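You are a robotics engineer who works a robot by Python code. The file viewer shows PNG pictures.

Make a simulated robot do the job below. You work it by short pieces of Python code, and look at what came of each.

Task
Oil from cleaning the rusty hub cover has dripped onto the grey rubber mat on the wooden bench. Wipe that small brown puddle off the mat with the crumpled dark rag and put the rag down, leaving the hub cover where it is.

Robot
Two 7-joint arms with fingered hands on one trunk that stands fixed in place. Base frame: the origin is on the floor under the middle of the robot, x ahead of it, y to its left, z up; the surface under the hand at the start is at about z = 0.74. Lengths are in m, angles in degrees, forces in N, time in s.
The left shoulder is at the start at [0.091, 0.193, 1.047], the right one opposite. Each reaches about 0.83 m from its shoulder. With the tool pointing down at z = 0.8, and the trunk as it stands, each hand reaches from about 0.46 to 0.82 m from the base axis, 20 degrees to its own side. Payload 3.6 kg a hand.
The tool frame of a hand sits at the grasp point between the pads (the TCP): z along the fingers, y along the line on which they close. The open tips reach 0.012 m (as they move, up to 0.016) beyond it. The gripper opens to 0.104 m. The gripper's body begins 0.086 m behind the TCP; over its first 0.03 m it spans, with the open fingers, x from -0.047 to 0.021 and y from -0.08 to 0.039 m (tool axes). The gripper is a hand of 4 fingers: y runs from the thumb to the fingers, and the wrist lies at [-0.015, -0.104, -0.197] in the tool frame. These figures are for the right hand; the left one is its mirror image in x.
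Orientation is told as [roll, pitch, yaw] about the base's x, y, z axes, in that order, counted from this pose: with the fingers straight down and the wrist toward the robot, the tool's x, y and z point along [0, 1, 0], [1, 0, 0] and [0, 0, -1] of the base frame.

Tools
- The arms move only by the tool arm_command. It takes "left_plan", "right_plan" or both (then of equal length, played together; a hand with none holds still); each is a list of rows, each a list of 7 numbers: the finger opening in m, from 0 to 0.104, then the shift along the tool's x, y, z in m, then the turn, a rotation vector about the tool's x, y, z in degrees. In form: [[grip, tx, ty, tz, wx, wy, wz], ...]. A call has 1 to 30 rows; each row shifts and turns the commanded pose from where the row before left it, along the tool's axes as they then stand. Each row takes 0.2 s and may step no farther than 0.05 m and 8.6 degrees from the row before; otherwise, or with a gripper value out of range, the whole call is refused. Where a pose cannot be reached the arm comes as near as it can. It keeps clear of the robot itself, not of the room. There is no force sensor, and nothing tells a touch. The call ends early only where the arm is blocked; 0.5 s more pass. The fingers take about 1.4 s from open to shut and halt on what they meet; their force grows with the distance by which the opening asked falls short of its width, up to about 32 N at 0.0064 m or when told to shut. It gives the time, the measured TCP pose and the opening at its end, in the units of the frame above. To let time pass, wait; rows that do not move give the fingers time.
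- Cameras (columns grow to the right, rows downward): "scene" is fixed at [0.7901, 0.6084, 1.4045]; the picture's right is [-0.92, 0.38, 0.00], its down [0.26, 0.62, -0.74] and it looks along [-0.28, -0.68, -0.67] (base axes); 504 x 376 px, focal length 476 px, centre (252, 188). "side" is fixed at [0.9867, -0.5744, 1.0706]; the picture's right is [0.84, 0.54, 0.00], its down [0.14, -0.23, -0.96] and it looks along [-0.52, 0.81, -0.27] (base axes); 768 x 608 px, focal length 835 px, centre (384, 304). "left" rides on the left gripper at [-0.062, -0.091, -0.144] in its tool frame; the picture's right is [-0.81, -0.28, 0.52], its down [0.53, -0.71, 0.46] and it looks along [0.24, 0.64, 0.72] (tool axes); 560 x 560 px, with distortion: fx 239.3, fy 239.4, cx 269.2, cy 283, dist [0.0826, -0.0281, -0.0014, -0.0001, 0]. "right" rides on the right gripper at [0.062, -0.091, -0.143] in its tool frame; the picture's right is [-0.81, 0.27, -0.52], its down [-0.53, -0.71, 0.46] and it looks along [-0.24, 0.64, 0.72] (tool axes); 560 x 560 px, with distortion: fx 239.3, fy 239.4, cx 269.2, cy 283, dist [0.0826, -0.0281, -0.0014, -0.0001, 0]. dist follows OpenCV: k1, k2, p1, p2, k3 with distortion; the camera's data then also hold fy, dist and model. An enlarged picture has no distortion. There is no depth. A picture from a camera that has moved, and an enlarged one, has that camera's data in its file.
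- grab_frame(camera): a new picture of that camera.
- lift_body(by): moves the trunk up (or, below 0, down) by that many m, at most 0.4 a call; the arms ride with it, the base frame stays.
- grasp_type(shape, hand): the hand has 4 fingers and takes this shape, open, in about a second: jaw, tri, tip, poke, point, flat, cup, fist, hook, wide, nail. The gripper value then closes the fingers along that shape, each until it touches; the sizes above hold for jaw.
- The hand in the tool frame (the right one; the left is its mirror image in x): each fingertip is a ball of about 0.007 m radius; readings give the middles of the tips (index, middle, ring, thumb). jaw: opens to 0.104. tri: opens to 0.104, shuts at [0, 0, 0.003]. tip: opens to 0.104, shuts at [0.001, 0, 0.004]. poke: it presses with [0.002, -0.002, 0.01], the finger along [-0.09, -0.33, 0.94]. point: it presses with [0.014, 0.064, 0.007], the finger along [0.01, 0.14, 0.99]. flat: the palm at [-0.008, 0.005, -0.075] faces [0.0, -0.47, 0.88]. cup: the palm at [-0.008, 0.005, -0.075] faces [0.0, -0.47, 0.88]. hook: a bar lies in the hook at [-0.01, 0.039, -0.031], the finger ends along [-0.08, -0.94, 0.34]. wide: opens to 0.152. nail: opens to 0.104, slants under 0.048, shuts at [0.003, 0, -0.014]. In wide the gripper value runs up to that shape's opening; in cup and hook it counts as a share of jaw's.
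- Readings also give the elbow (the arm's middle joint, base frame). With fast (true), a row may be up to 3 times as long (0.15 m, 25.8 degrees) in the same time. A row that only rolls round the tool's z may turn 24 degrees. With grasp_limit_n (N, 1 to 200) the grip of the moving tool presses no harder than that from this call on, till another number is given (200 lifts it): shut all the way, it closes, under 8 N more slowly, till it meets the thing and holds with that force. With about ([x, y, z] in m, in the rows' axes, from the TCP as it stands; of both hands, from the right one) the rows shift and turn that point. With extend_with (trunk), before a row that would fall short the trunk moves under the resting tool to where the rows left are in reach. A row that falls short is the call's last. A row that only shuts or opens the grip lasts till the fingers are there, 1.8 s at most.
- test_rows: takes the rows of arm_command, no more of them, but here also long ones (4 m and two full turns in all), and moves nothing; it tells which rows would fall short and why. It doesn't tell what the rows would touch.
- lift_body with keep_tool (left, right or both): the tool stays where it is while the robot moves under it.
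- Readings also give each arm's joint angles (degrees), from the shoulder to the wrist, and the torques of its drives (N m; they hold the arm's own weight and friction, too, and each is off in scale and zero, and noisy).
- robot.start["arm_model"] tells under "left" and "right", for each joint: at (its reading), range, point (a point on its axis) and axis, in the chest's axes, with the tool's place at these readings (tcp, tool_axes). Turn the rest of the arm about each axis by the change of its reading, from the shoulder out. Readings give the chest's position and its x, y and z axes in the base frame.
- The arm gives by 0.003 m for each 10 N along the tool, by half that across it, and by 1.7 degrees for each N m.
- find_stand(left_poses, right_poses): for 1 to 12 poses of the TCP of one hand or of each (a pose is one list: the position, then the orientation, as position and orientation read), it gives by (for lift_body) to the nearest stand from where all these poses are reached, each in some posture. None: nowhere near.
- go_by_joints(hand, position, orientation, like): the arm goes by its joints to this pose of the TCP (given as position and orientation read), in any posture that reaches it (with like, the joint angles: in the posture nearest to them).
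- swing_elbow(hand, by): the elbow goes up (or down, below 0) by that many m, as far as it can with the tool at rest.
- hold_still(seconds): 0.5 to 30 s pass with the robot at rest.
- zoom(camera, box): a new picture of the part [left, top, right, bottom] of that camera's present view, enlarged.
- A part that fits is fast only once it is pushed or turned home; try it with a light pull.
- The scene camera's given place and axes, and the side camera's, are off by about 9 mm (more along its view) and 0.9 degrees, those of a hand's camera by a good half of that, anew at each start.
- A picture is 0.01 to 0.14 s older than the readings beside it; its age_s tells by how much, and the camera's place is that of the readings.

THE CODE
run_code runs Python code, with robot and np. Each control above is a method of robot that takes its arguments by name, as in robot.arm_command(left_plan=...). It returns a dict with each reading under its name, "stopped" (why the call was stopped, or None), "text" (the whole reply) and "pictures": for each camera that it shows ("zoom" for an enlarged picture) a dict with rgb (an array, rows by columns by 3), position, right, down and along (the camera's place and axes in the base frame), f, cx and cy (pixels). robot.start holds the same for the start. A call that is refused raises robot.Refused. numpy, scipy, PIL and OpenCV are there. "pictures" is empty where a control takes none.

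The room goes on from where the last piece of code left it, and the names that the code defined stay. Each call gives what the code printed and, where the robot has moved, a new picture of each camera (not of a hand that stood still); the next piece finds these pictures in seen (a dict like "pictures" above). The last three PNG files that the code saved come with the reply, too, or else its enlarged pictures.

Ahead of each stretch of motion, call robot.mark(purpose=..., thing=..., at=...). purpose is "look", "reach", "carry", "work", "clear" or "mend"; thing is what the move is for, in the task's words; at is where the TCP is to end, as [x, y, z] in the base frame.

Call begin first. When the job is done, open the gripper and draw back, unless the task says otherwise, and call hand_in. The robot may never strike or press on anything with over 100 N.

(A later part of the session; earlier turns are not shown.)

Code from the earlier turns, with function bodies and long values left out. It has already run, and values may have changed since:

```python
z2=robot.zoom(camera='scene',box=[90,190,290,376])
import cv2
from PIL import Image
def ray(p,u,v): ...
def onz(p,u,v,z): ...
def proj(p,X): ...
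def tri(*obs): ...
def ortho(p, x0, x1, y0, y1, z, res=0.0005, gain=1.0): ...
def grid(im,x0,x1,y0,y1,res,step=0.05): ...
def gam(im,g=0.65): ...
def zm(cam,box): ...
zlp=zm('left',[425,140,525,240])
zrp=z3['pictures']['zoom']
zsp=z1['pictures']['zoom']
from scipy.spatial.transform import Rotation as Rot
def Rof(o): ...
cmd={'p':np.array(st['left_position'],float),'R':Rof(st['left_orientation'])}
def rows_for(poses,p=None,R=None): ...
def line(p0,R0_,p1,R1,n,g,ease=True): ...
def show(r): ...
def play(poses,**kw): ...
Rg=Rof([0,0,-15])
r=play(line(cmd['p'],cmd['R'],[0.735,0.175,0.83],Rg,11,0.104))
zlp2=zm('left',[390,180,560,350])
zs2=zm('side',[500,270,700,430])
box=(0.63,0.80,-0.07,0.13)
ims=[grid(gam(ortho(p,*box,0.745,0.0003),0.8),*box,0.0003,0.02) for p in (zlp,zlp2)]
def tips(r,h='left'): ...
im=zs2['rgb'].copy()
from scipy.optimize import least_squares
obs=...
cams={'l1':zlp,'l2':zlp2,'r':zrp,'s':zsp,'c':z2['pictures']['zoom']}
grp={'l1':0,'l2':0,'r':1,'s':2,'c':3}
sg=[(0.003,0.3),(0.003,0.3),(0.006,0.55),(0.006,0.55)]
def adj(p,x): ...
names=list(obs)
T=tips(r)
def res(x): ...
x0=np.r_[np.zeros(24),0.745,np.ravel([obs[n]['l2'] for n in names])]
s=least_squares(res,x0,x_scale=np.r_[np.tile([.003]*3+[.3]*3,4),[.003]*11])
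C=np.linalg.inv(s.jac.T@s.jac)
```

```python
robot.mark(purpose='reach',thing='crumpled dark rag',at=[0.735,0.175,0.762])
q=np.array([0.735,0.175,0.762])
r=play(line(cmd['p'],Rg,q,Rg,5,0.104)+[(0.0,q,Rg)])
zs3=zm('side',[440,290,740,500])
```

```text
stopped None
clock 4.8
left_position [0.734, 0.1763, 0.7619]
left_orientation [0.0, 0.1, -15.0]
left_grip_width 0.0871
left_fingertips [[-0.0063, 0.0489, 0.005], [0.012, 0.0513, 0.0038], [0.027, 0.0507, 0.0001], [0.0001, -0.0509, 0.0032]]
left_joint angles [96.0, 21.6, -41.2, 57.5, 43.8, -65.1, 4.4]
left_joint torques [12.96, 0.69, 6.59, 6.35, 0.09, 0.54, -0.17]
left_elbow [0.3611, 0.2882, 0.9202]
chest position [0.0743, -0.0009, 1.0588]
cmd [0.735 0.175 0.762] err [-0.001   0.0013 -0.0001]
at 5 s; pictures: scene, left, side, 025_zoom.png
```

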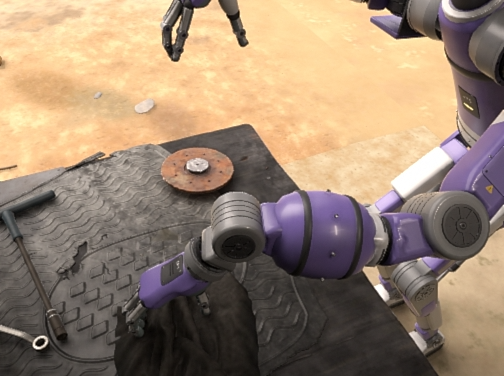

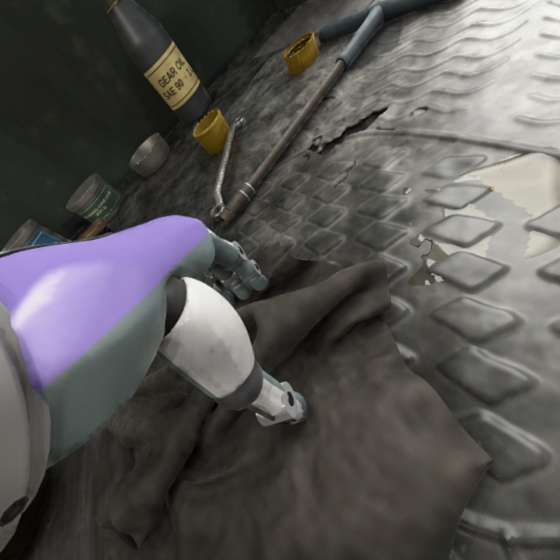

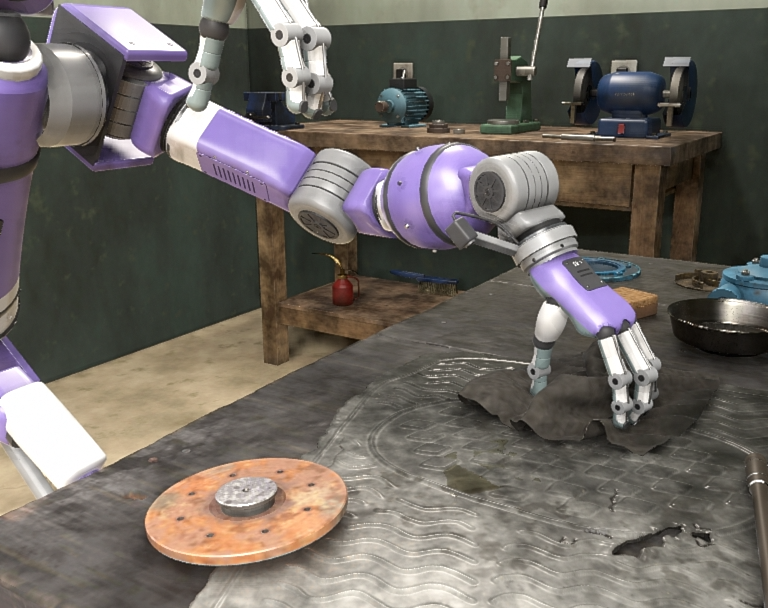

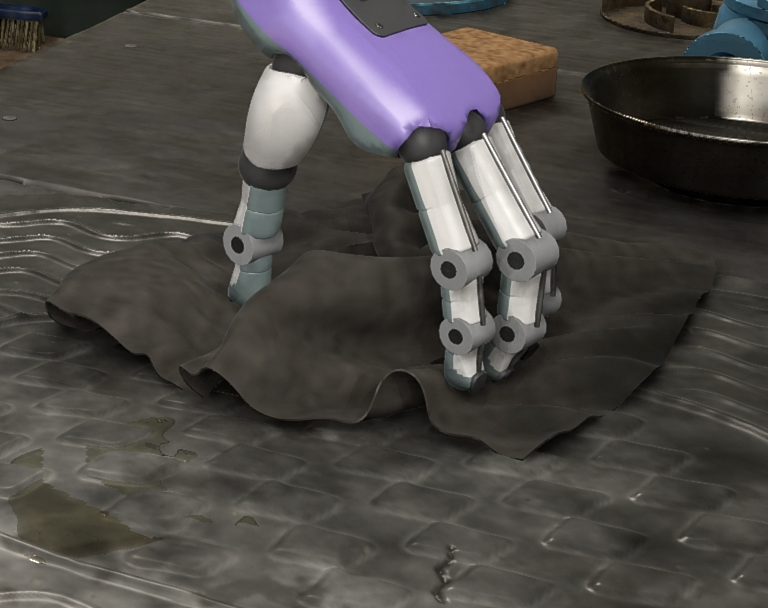

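```python
print(r['text'])
g=robot.grab_frame(camera='side');print(g['text'])
zs4=zm('side',[590,370,690,460])
zl4=zm('left',[200,220,380,440])
```

```text
clock: 4.8
left_position: [0.734, 0.1763, 0.7619]
left_orientation: [0.0, 0.1, -15.0]
left_grip_width: 0.0871
left_shape: jaw
left_fingertips: [[-0.0063, 0.0489, 0.005], [0.012, 0.0513, 0.0038], [0.027, 0.0507, 0.0001], [0.0001, -0.0509, 0.0032]]
left_joint angles: [96.0, 21.6, -41.2, 57.5, 43.8, -65.1, 4.4]
left_joint torques: [12.96, 0.69, 6.59, 6.35, 0.09, 0.54, -0.17]
left_elbow: [0.3611, 0.2882, 0.9202]
right_position: [0.5647, -0.0876, 1.0526]
right_orientation: [0.0, 0.1, 0.0]
right_grip_width: 0.1038
right_shape: jaw
right_fingertips: [[0.0059, 0.0581, 0.0034], [-0.0111, 0.0586, 0.0038], [-0.0277, 0.0591, 0.0008], [0.0002, -0.059, 0.0023]]
right_joint angles: [131.8, 30.1, -59.5, 99.8, -114.6, 106.7, -121.1]
right_joint torques: [13.9, -2.41, 4.25, -1.66, -0.41, -0.47, 0.11]
right_elbow: [0.3706, -0.3271, 1.0928]
left joints allow a turn about the tool's z of: [30.0, -80.0]
trunk travel left (down, up): [-0.275, 0.261]
chest position: [0.0743, -0.0009, 1.0588]
chest axes: [[0.8142, 0.0, -0.5806], [0.0, 1.0, 0.0], [0.5806, 0.0, 0.8142]]
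taken
at 8 s; pictures: 028_zoom.png, 029_zoom.png
```

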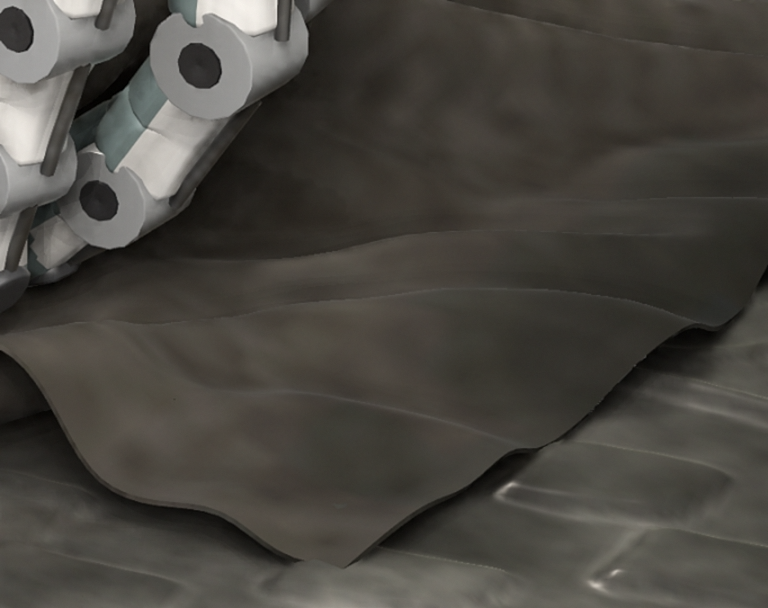

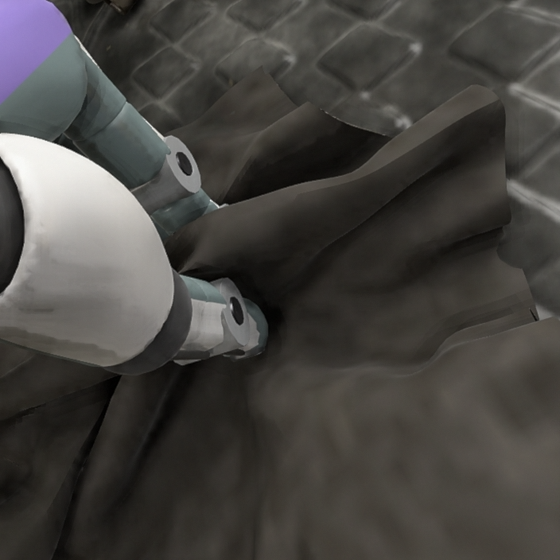

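```python
r=robot.hold_still(seconds=0.5);show(r)
zs3=zm('side',[440,290,740,500])
zl4=zm('left',[100,130,540,560])
```

```text
stopped None
clock 9.2
left_position [0.734, 0.1764, 0.7619]
left_orientation [0.0, 0.1, -15.0]
left_grip_width 0.0
left_fingertips [[-0.0065, 0.0031, 0.0039], [0.0097, 0.0027, 0.0043], [0.0286, 0.0001, 0.0], [0.0009, -0.0068, 0.0045]]
left_joint angles [96.0, 21.6, -41.2, 57.5, 43.8, -65.1, 4.4]
left_joint torques [13.0, 0.28, 6.57, 6.28, 0.1, 0.56, -0.15]
left_elbow [0.3611, 0.2882, 0.9202]
chest position [0.0743, -0.0009, 1.0588]
at 9 s; pictures: scene, left, side, 031_zoom.png, 032_zoom.png
```

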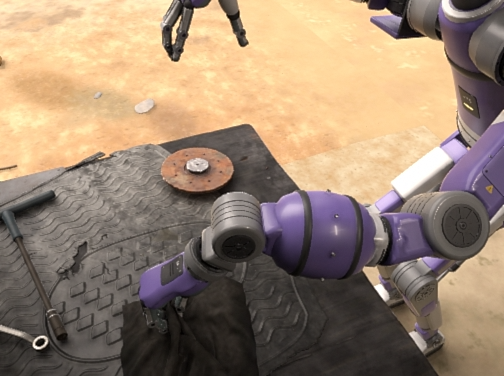

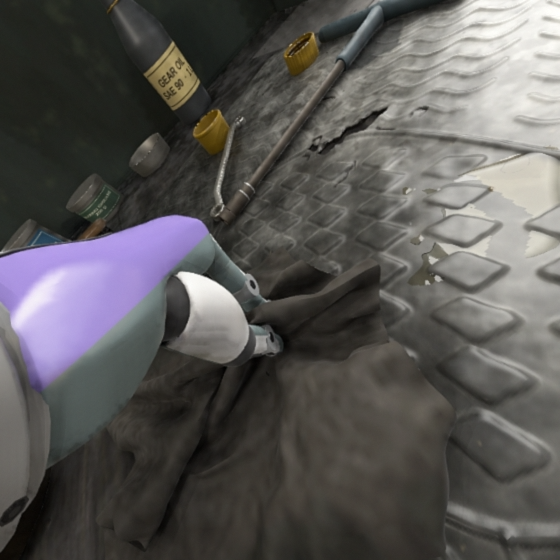

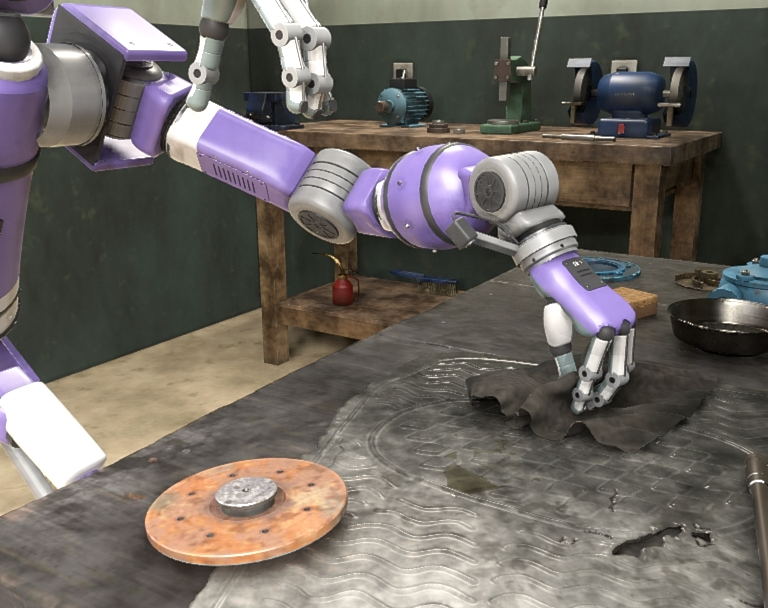

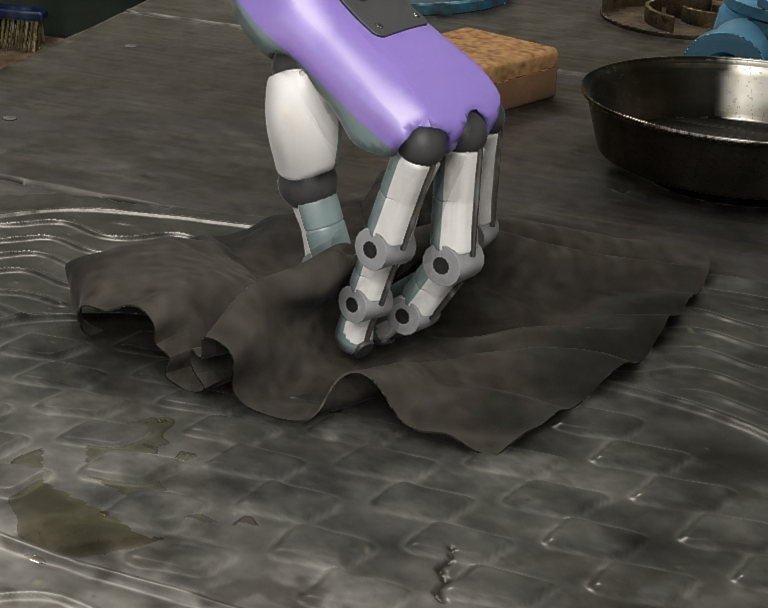

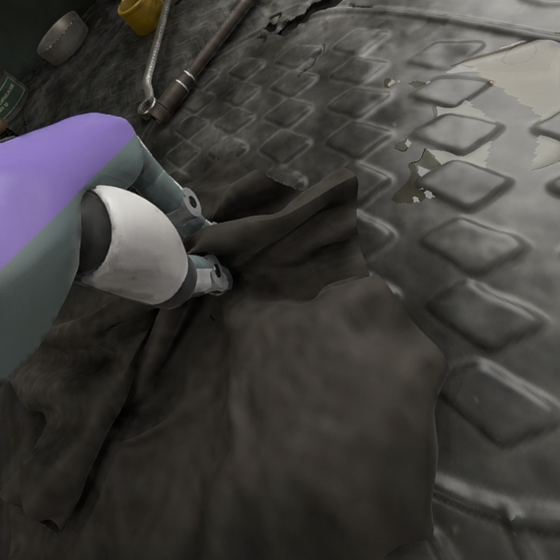

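```python
Rw=Rof([0,-6,-15])
def slerp(A,B,s): return A@Rot.from_rotvec(Rot.from_matrix(A.T@B).as_rotvec()*s).as_matrix()
p0=cmd['p'].copy();p1=np.array([0.700,0.095,0.762])
poses=[];n=8
for i in range(1,n+1):
    s=i/n;e=3*s*s-2*s**3
    q=p0+(p1-p0)*e;q[2]+=0.035*np.sin(np.pi*s)
    poses.append((0.0,q,slerp(Rg,Rw,e)))
robot.mark(purpose='carry',thing='crumpled dark rag',at=list(p1))
r=play(poses)
zs3=zm('side',[380,310,680,520])
```

```text
stopped None
clock 11.3
left_position [0.7003, 0.0949, 0.7612]
left_orientation [0.0, -5.5, -14.8]
left_grip_width 0.0
left_fingertips [[-0.0065, 0.0031, 0.0039], [0.0097, 0.0027, 0.0043], [0.0272, -0.0005, -0.0002], [0.0009, -0.0068, 0.0045]]
left_joint angles [88.1, 20.6, -43.2, 76.9, 32.5, -66.9, 20.8]
left_joint torques [12.11, -0.38, 7.38, 6.64, -0.01, 0.51, -0.12]
left_elbow [0.3426, 0.2856, 0.8828]
chest position [0.0743, -0.0009, 1.0588]
cmd [0.7   0.095 0.762] err [ 0.0003 -0.0001 -0.0008]
at 11 s; pictures: scene, left, side, 035_zoom.png
```

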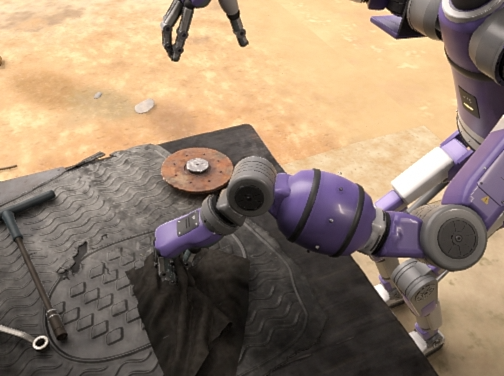

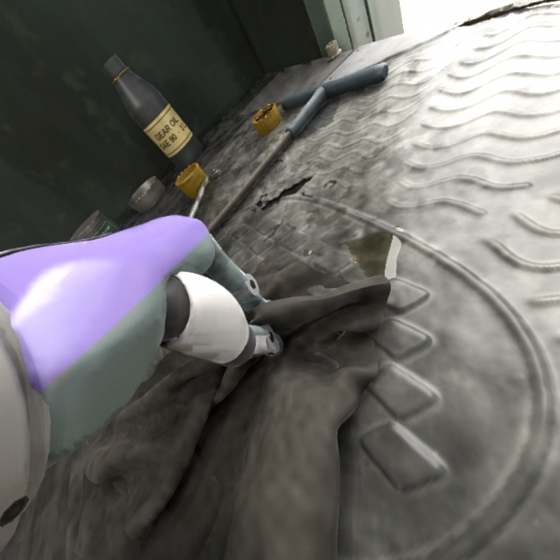

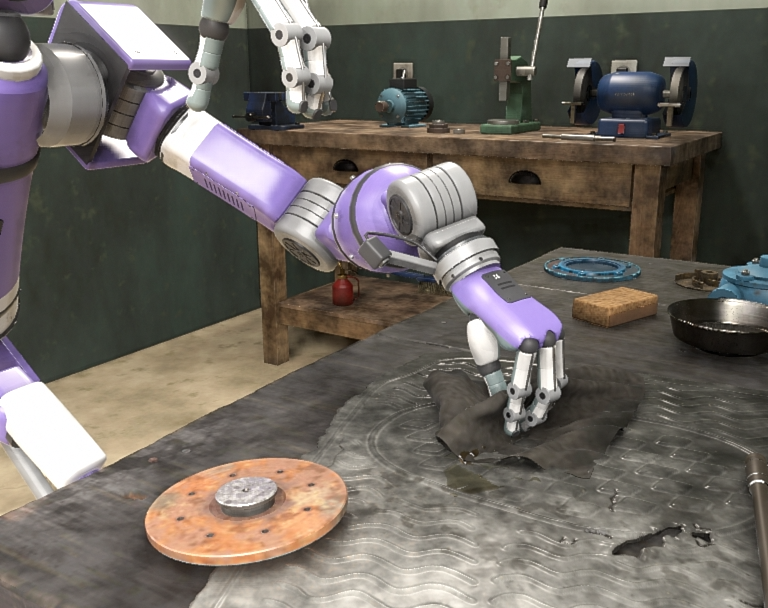

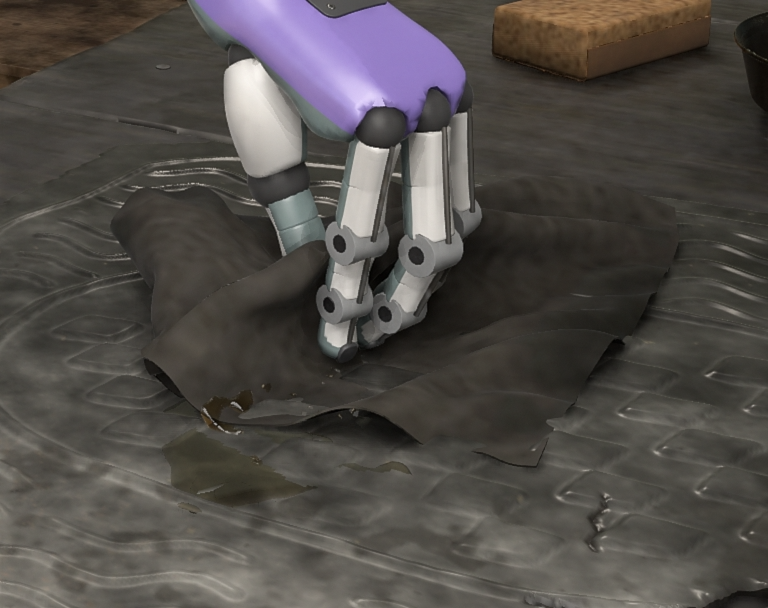

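```python
p1=np.array([0.700,0.075,0.756])
robot.mark(purpose='work',thing='brown puddle on the mat',at=list(p1))
r=play([(0,[0.700,0.093,0.759],Rw),(0,[0.700,0.087,0.7565],Rw),(0,p1,Rw)])
zs3=zm('side',[380,340,640,520])
```

```text
stopped None
clock 12.6
left_position [0.7013, 0.0759, 0.758]
left_orientation [0.1, -6.1, -14.7]
left_grip_width 0.0
left_fingertips [[-0.0065, 0.0031, 0.0039], [0.0097, 0.0027, 0.0043], [0.0272, -0.0005, -0.0002], [0.0009, -0.0068, 0.0045]]
left_joint angles [88.5, 18.8, -45.2, 76.1, 30.7, -66.0, 23.2]
left_joint torques [10.67, -1.89, 5.49, 5.85, 0.44, 0.67, 0.07]
left_elbow [0.3464, 0.2744, 0.8824]
chest position [0.0738, -0.0006, 1.0592]
cmd [0.7   0.075 0.756] err [0.0013 0.0009 0.002 ]
at 13 s; pictures: scene, left, side, 038_zoom.png
```

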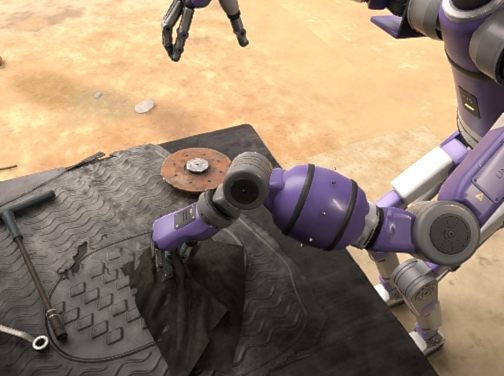

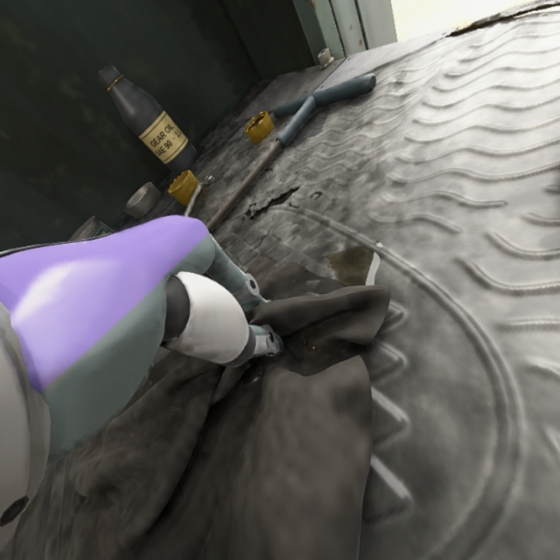

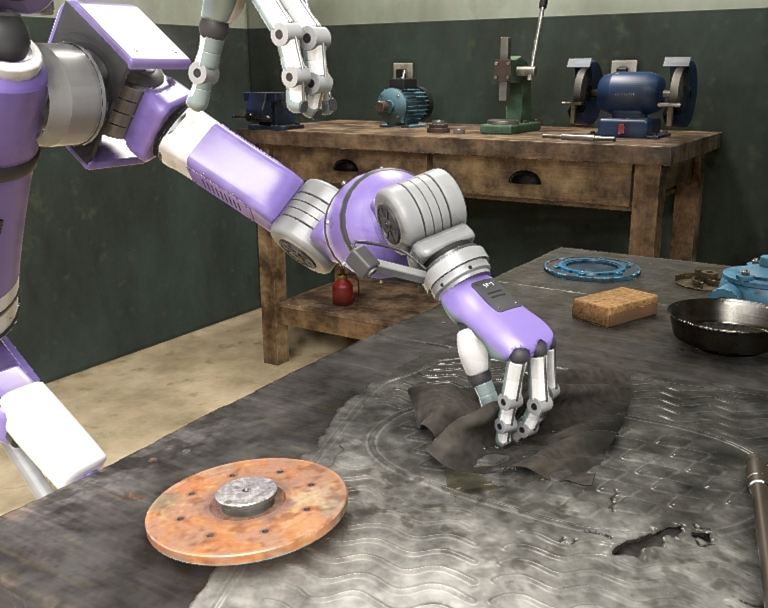

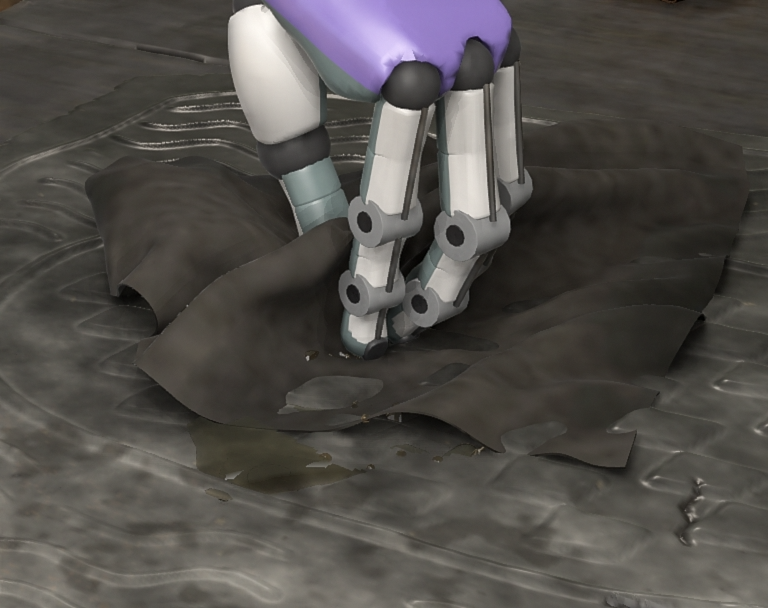

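```python
from scipy.interpolate import splprep,splev
def curve(wp,n):
    wp=np.array(wp,float)
    # corner-cutting smoothing, then even spacing
    P=wp
    for _ in range(3):
        Q=[P[0]]
        for a,b in zip(P[:-1],P[1:]): Q+= [0.75*a+0.25*b,0.25*a+0.75*b]
        P=np.array(Q+[P[-1]])
    d=np.r_[0,np.cumsum(np.linalg.norm(np.diff(P,axis=0),axis=1))]
    s=np.linspace(0,d[-1],n+1)[1:]
    print('length',d[-1])
    return np.stack([np.interp(s,d,P[:,k]) for k in range(P.shape[1])],1)
wp=[(0.70,0.075),(0.752,0.072),(0.752,0.052),(0.655,0.052),(0.655,0.030),(0.772,0.030),(0.772,0.008),(0.662,0.008),(0.662,-0.014),(0.752,-0.014),(0.745,-0.036),(0.695,-0.036)]
c=curve(wp,30)
Rw2=Rof([0,-6,-24])
poses=[(0,[x,y,0.756],slerp(Rw,Rw2,(i+1)/30)) for i,(x,y) in enumerate(c)]
rows,_,_=rows_for(poses)
t=robot.test_rows(left_plan=rows)['text'];print(t)
if 'every row' in t:
    robot.mark(purpose='work',thing='brown puddle on the mat',at=[0.695,-0.036,0.756])
    r=play(poses)
    zs3=zm('side',[300,380,620,600])
```

```text
length 0.5560901439225998
every row is in reach
left fingertips at the last pose, as now bent (base frame): [[0.695, -0.043, 0.752], [0.702, -0.028, 0.752], [0.706, -0.011, 0.756], [0.689, -0.032, 0.751]]
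stopped None
clock 21.8
left_position [0.6941, -0.0364, 0.7565]
left_orientation [0.2, -6.1, -23.6]
left_grip_width 0.0
left_fingertips [[-0.0065, 0.0031, 0.0039], [0.0105, 0.0033, 0.0053], [0.0272, -0.0005, -0.0002], [0.0009, -0.0068, 0.0045]]
left_joint angles [92.1, 6.0, -49.0, 67.0, 29.4, -63.6, 20.1]
left_joint torques [11.22, -2.2, 5.82, 5.55, 0.26, 0.02, -0.25]
left_elbow [0.3644, 0.2046, 0.8883]
chest position [0.0743, -0.0009, 1.0587]
cmd [ 0.695 -0.036  0.756] err [-0.0009 -0.0004  0.0005]
at 22 s; pictures: scene, left, side, 042_zoom.png
```

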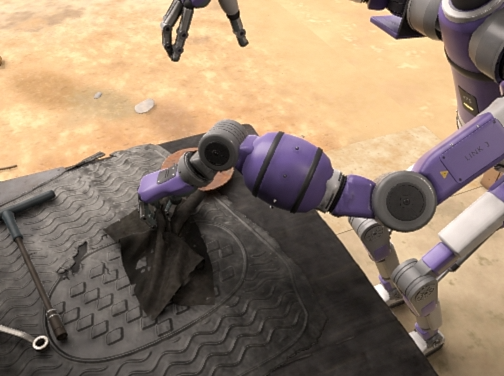

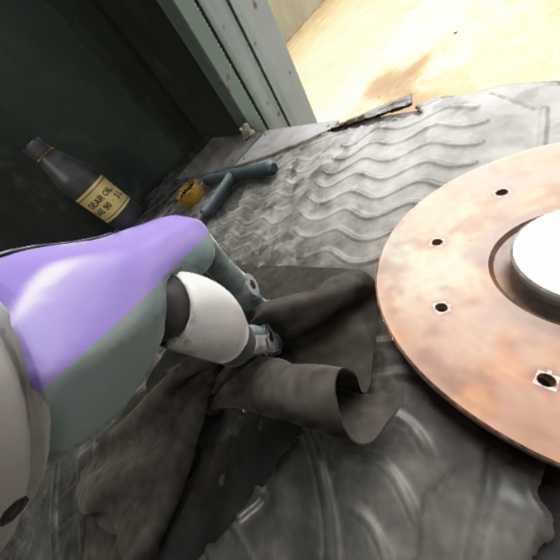

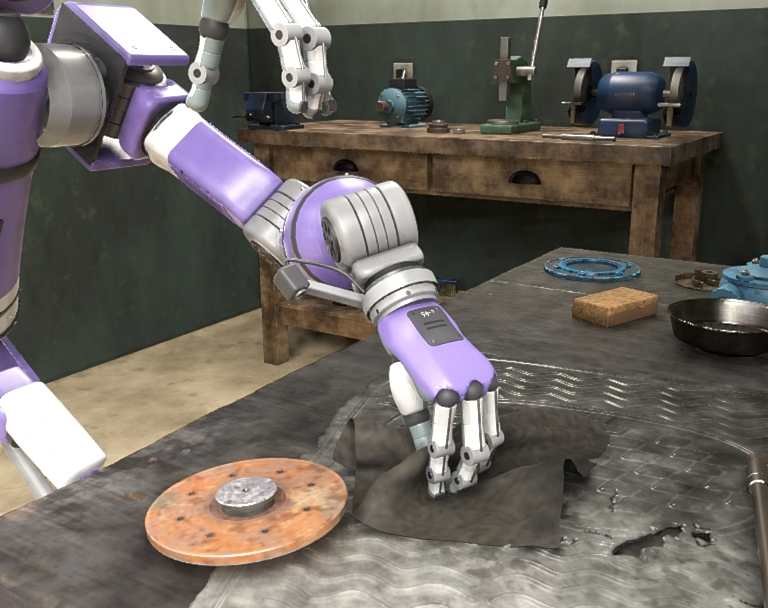

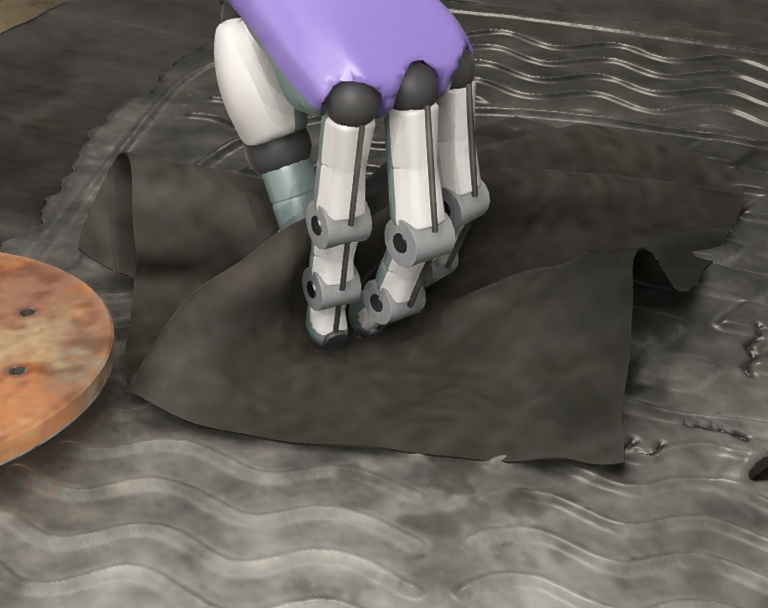

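```python
a=zm('scene',[90,180,270,330])
b=zm('right',[50,200,250,400])
c_=zm('left',[120,240,460,560])
for n,z in (('a',a),('b',b),('c',c_)): Image.fromarray(gam(z['rgb'],0.7)).save(n+'.png')
```

```text
at 25 s; pictures: a.png, b.png, c.png
```

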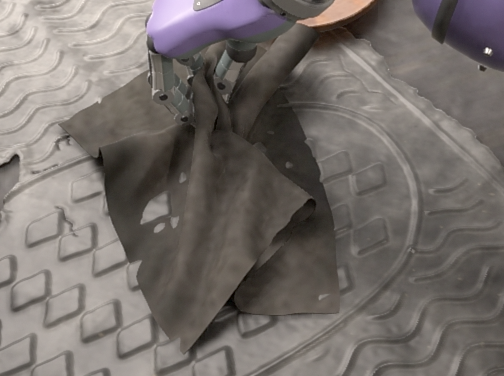

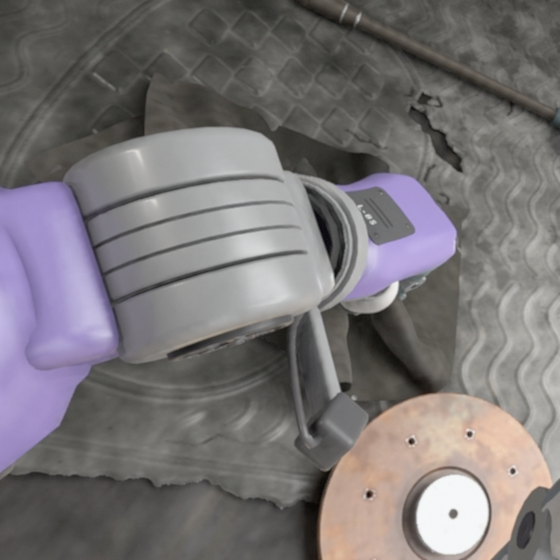

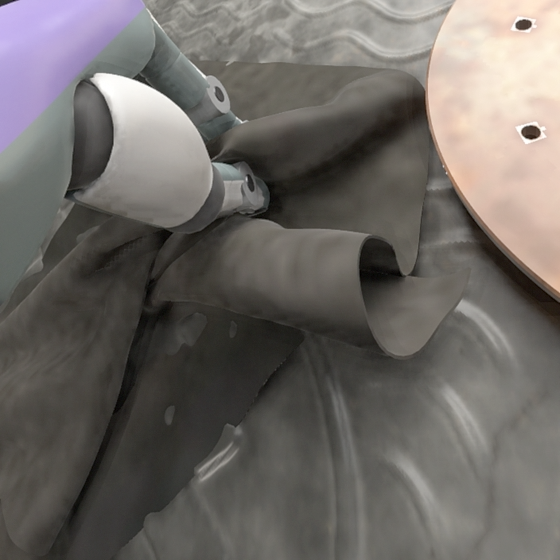

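```python
wp=[(0.695,-0.036),(0.668,-0.030),(0.668,-0.010),(0.765,-0.008),(0.770,0.017),(0.652,0.017),(0.652,0.042),(0.765,0.042),(0.760,0.066),(0.668,0.066),(0.672,0.088),(0.715,0.095),(0.72,0.115)]
c=curve(wp,30)
poses=[(0,[x,y,0.7555],slerp(Rw2,Rw,(i+1)/30)) for i,(x,y) in enumerate(c)]
rows,_,_=rows_for(poses)
t=robot.test_rows(left_plan=rows)['text'];print(t)
if 'every row' in t:
    robot.mark(purpose='work',thing='brown puddle on the mat',at=[0.72,0.115,0.7555])
    r=play(poses)
    zs3=zm('side',[380,350,660,560])
    zl3=zm('left',[260,170,480,390])
```

```text
length 0.5560547483034772
every row is in reach
left fingertips at the last pose, as now bent (base frame): [[0.721, 0.108, 0.752], [0.726, 0.124, 0.751], [0.726, 0.142, 0.756], [0.713, 0.118, 0.751]]
stopped None
clock 34.9
left_position [0.7192, 0.1133, 0.7572]
left_orientation [-0.2, -5.8, -15.0]
left_grip_width 0.0
left_fingertips [[-0.0065, 0.0031, 0.0039], [0.0105, 0.0033, 0.0053], [0.0272, -0.0005, -0.0002], [0.0014, -0.0058, 0.0042]]
left_joint angles [90.2, 21.0, -43.6, 70.7, 35.8, -62.7, 16.8]
left_joint torques [10.68, 1.83, 6.35, 3.89, -0.8, 0.21, -0.3]
left_elbow [0.3456, 0.2838, 0.8899]
chest position [0.0739, -0.0011, 1.0588]
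cmd [0.72   0.115  0.7555] err [-0.0008 -0.0017  0.0017]
at 35 s; pictures: scene, left, side, 049_zoom.png, 050_zoom.png
```

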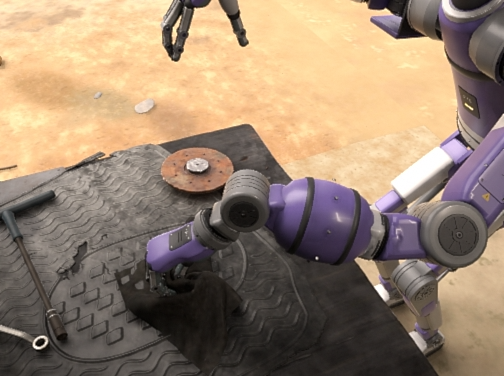

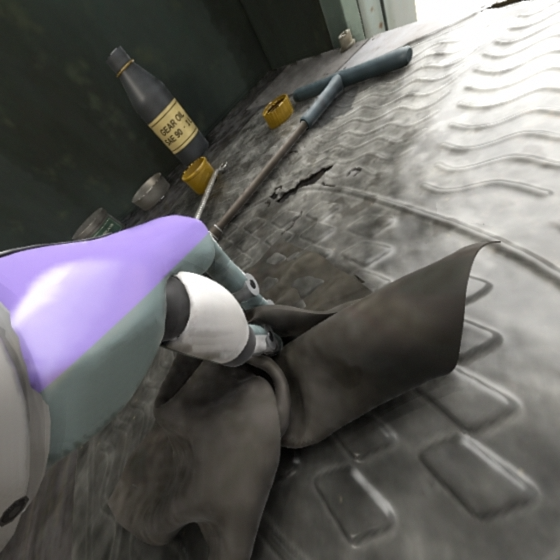

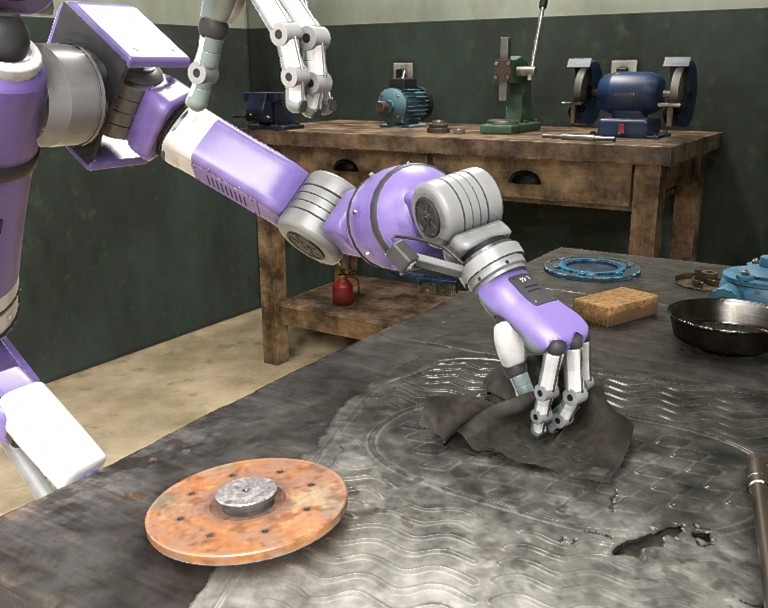

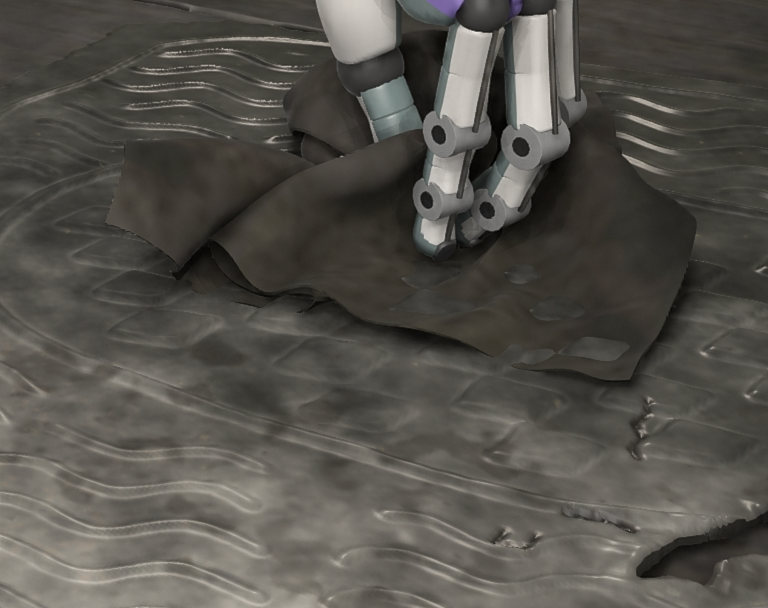

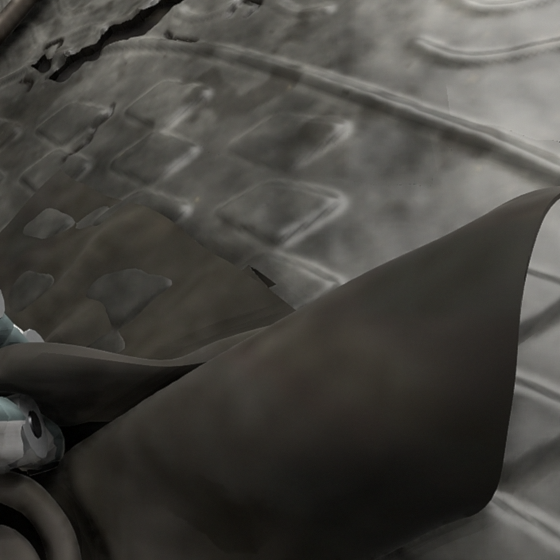

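```python
p0=cmd['p'].copy();p1=np.array([0.730,0.225,0.765])
poses=[];n=8
for i in range(1,n+1):
    s=i/n;e=3*s*s-2*s**3
    q=p0+(p1-p0)*e;q[2]+=0.04*np.sin(np.pi*s)
    poses.append((0.0,q,slerp(Rw,Rg,e)))
robot.mark(purpose='carry',thing='crumpled dark rag',at=list(p1))
r=play(poses)
e1=zm('side',[400,420,560,540]);e2=zm('right',[110,240,230,360]);e3=zm('left',[330,130,560,360])
```

```text
stopped None
clock 37.1
left_position [0.7296, 0.2265, 0.766]
left_orientation [-0.1, -0.1, -15.1]
left_grip_width 0.0
left_fingertips [[-0.0065, 0.0031, 0.0039], [0.0105, 0.0033, 0.0053], [0.0272, -0.0005, -0.0002], [0.0014, -0.0058, 0.0042]]
left_joint angles [95.5, 27.3, -40.2, 58.6, 48.8, -64.7, -0.1]
left_joint torques [12.34, 1.15, 6.63, 6.06, 0.0, 0.56, -0.13]
left_elbow [0.3498, 0.3197, 0.9244]
chest position [0.0754, 0.0004, 1.0584]
cmd [0.73  0.225 0.765] err [-0.0004  0.0015  0.001 ]
at 37 s; pictures: scene, left, side, 053_zoom.png, 054_zoom.png, 055_zoom.png
```

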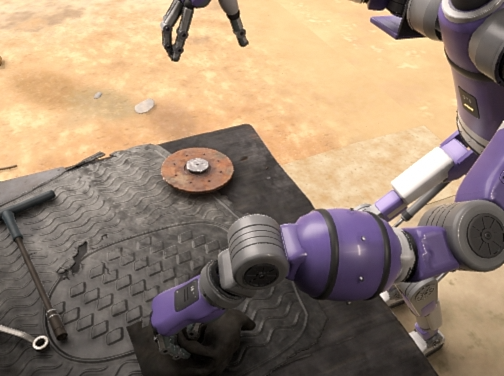

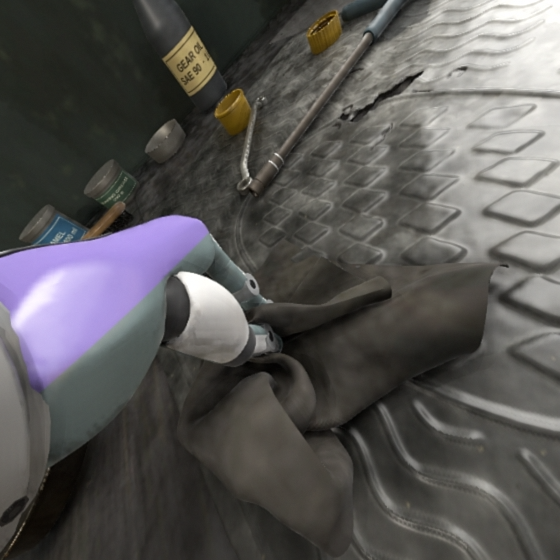

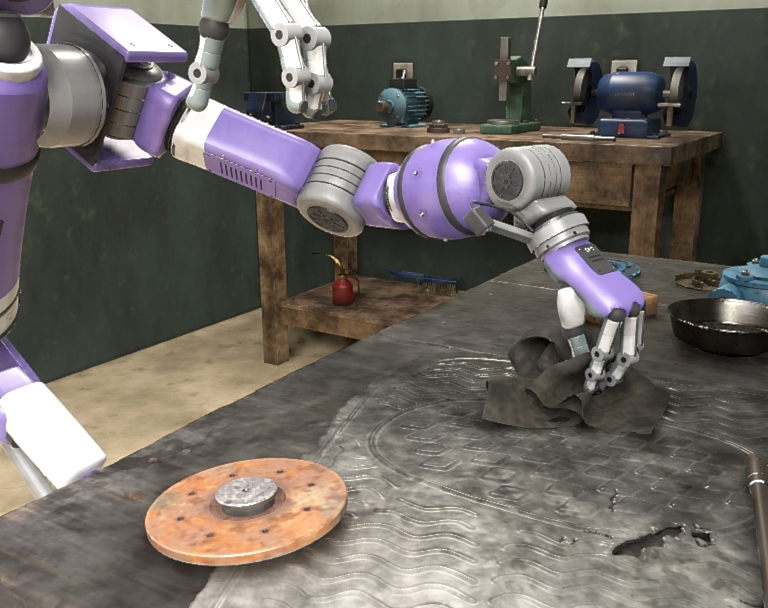

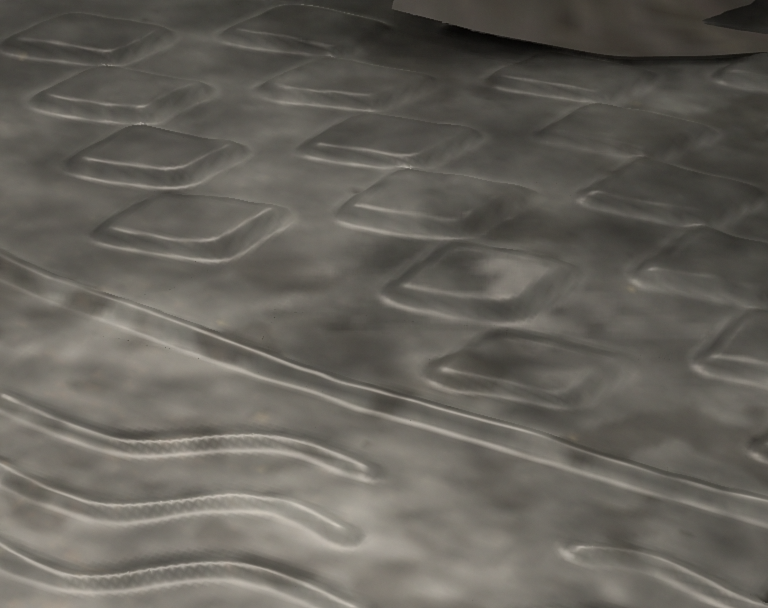

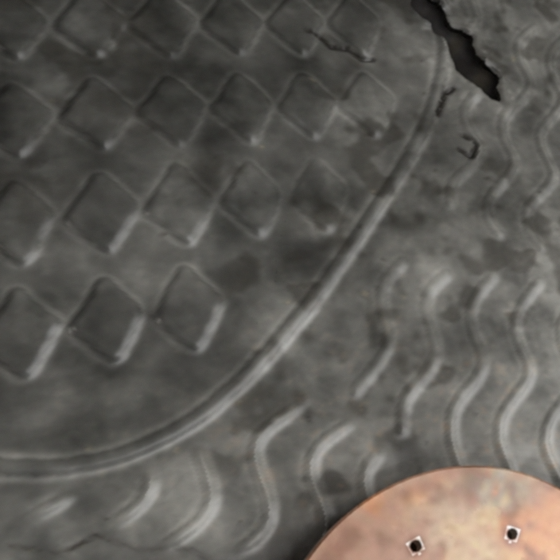

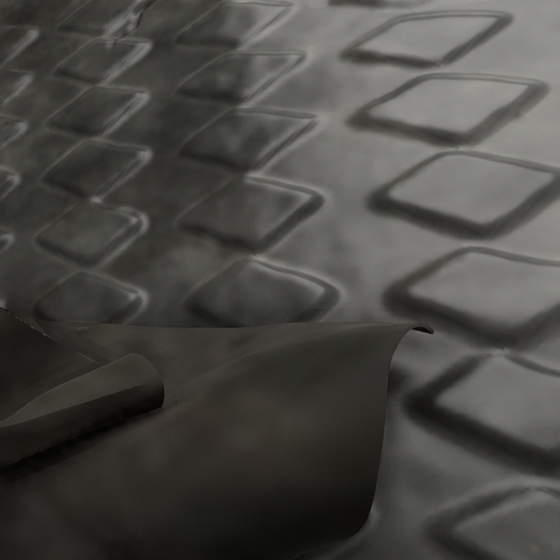

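```python
def cmp(a,b,name):
    A=cv2.GaussianBlur(a['rgb'].astype(np.float32),(0,0),1.0);B=cv2.GaussianBlur(b['rgb'].astype(np.float32),(0,0),1.0)
    ratio=(B+3)/(A+3);ratio/=np.median(ratio.reshape(-1,3),0)
    D=np.clip(128+400*np.log(ratio),0,255).astype(np.uint8)
    Image.fromarray(np.hstack([gam(a['rgb'],.7),gam(b['rgb'],.7),D])).save(name)
cmp(zsp,e1,'a.png');cmp(zrp,e2,'b.png')
e4=zm('scene',[90,190,290,376]);cmp(z2['pictures']['zoom'],e4,'c.png')
```

```text
at 37 s; pictures: b.png, c.png
```

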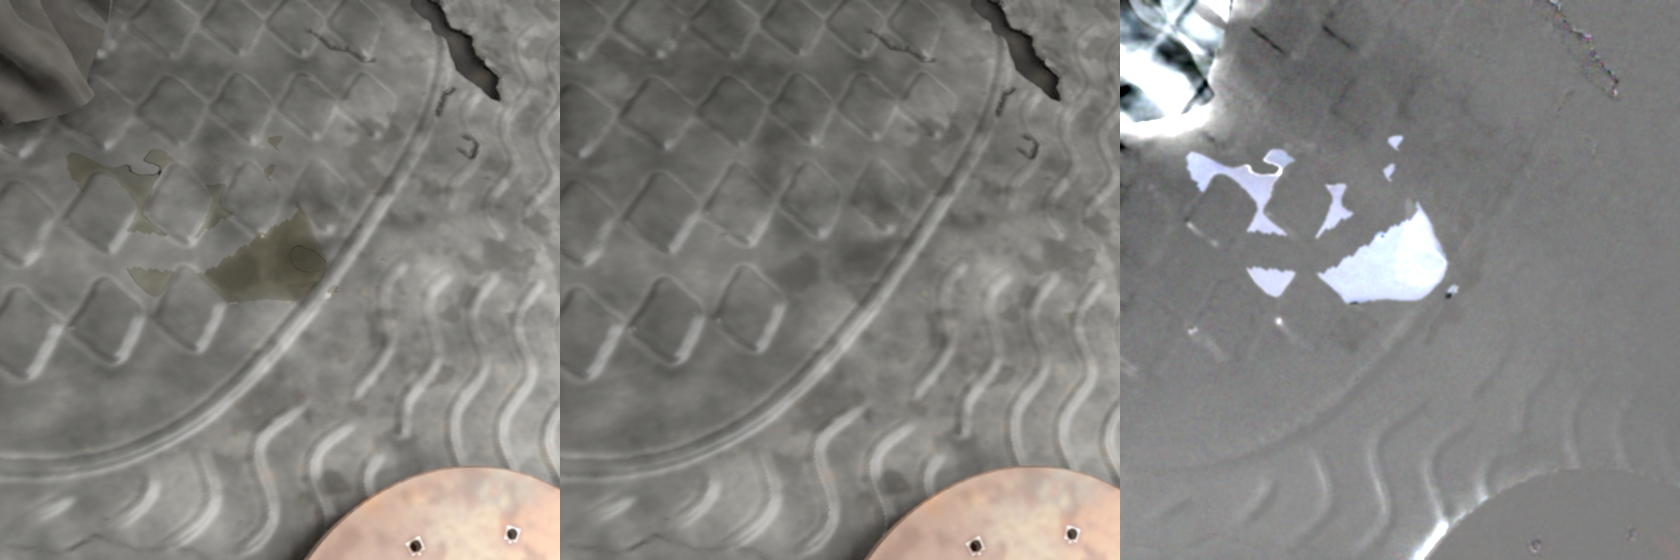

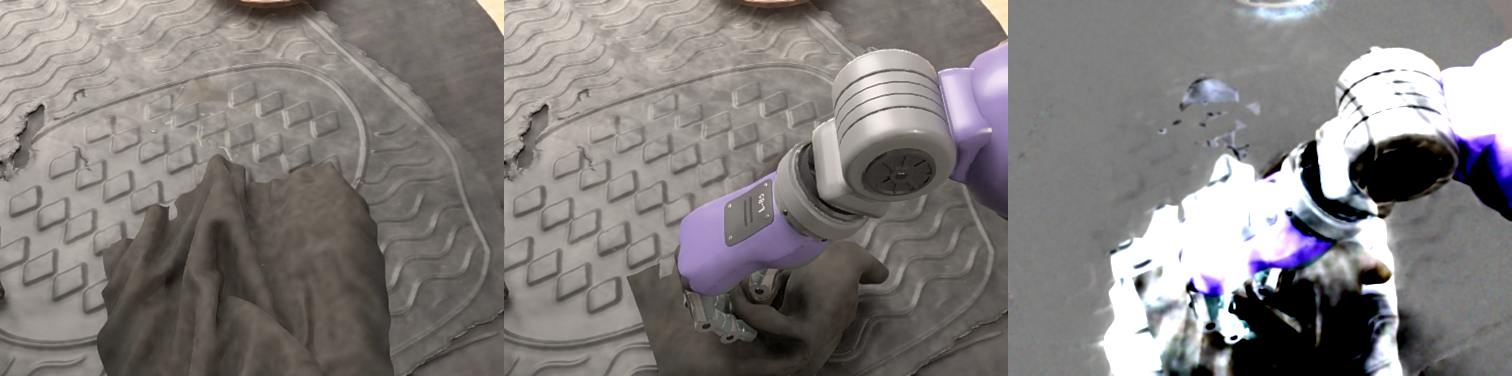

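```python
f1=zm('side',[420,450,548,550]);f2=zm('left',[450,60,560,170]);f3=zm('side',[330,410,660,590])
def enh(z):
    a=z['rgb'].astype(float);lo,hi=np.percentile(a,[0.5,99.5]);return np.clip((a-lo)/(hi-lo)*255,0,255).astype(np.uint8)
for n,z in (('f1',f1),('f2',f2),('f3',f3)): Image.fromarray(enh(z)).save(n+'.png')
```

```text
at 37 s; pictures: f1.png, f2.png, f3.png
```

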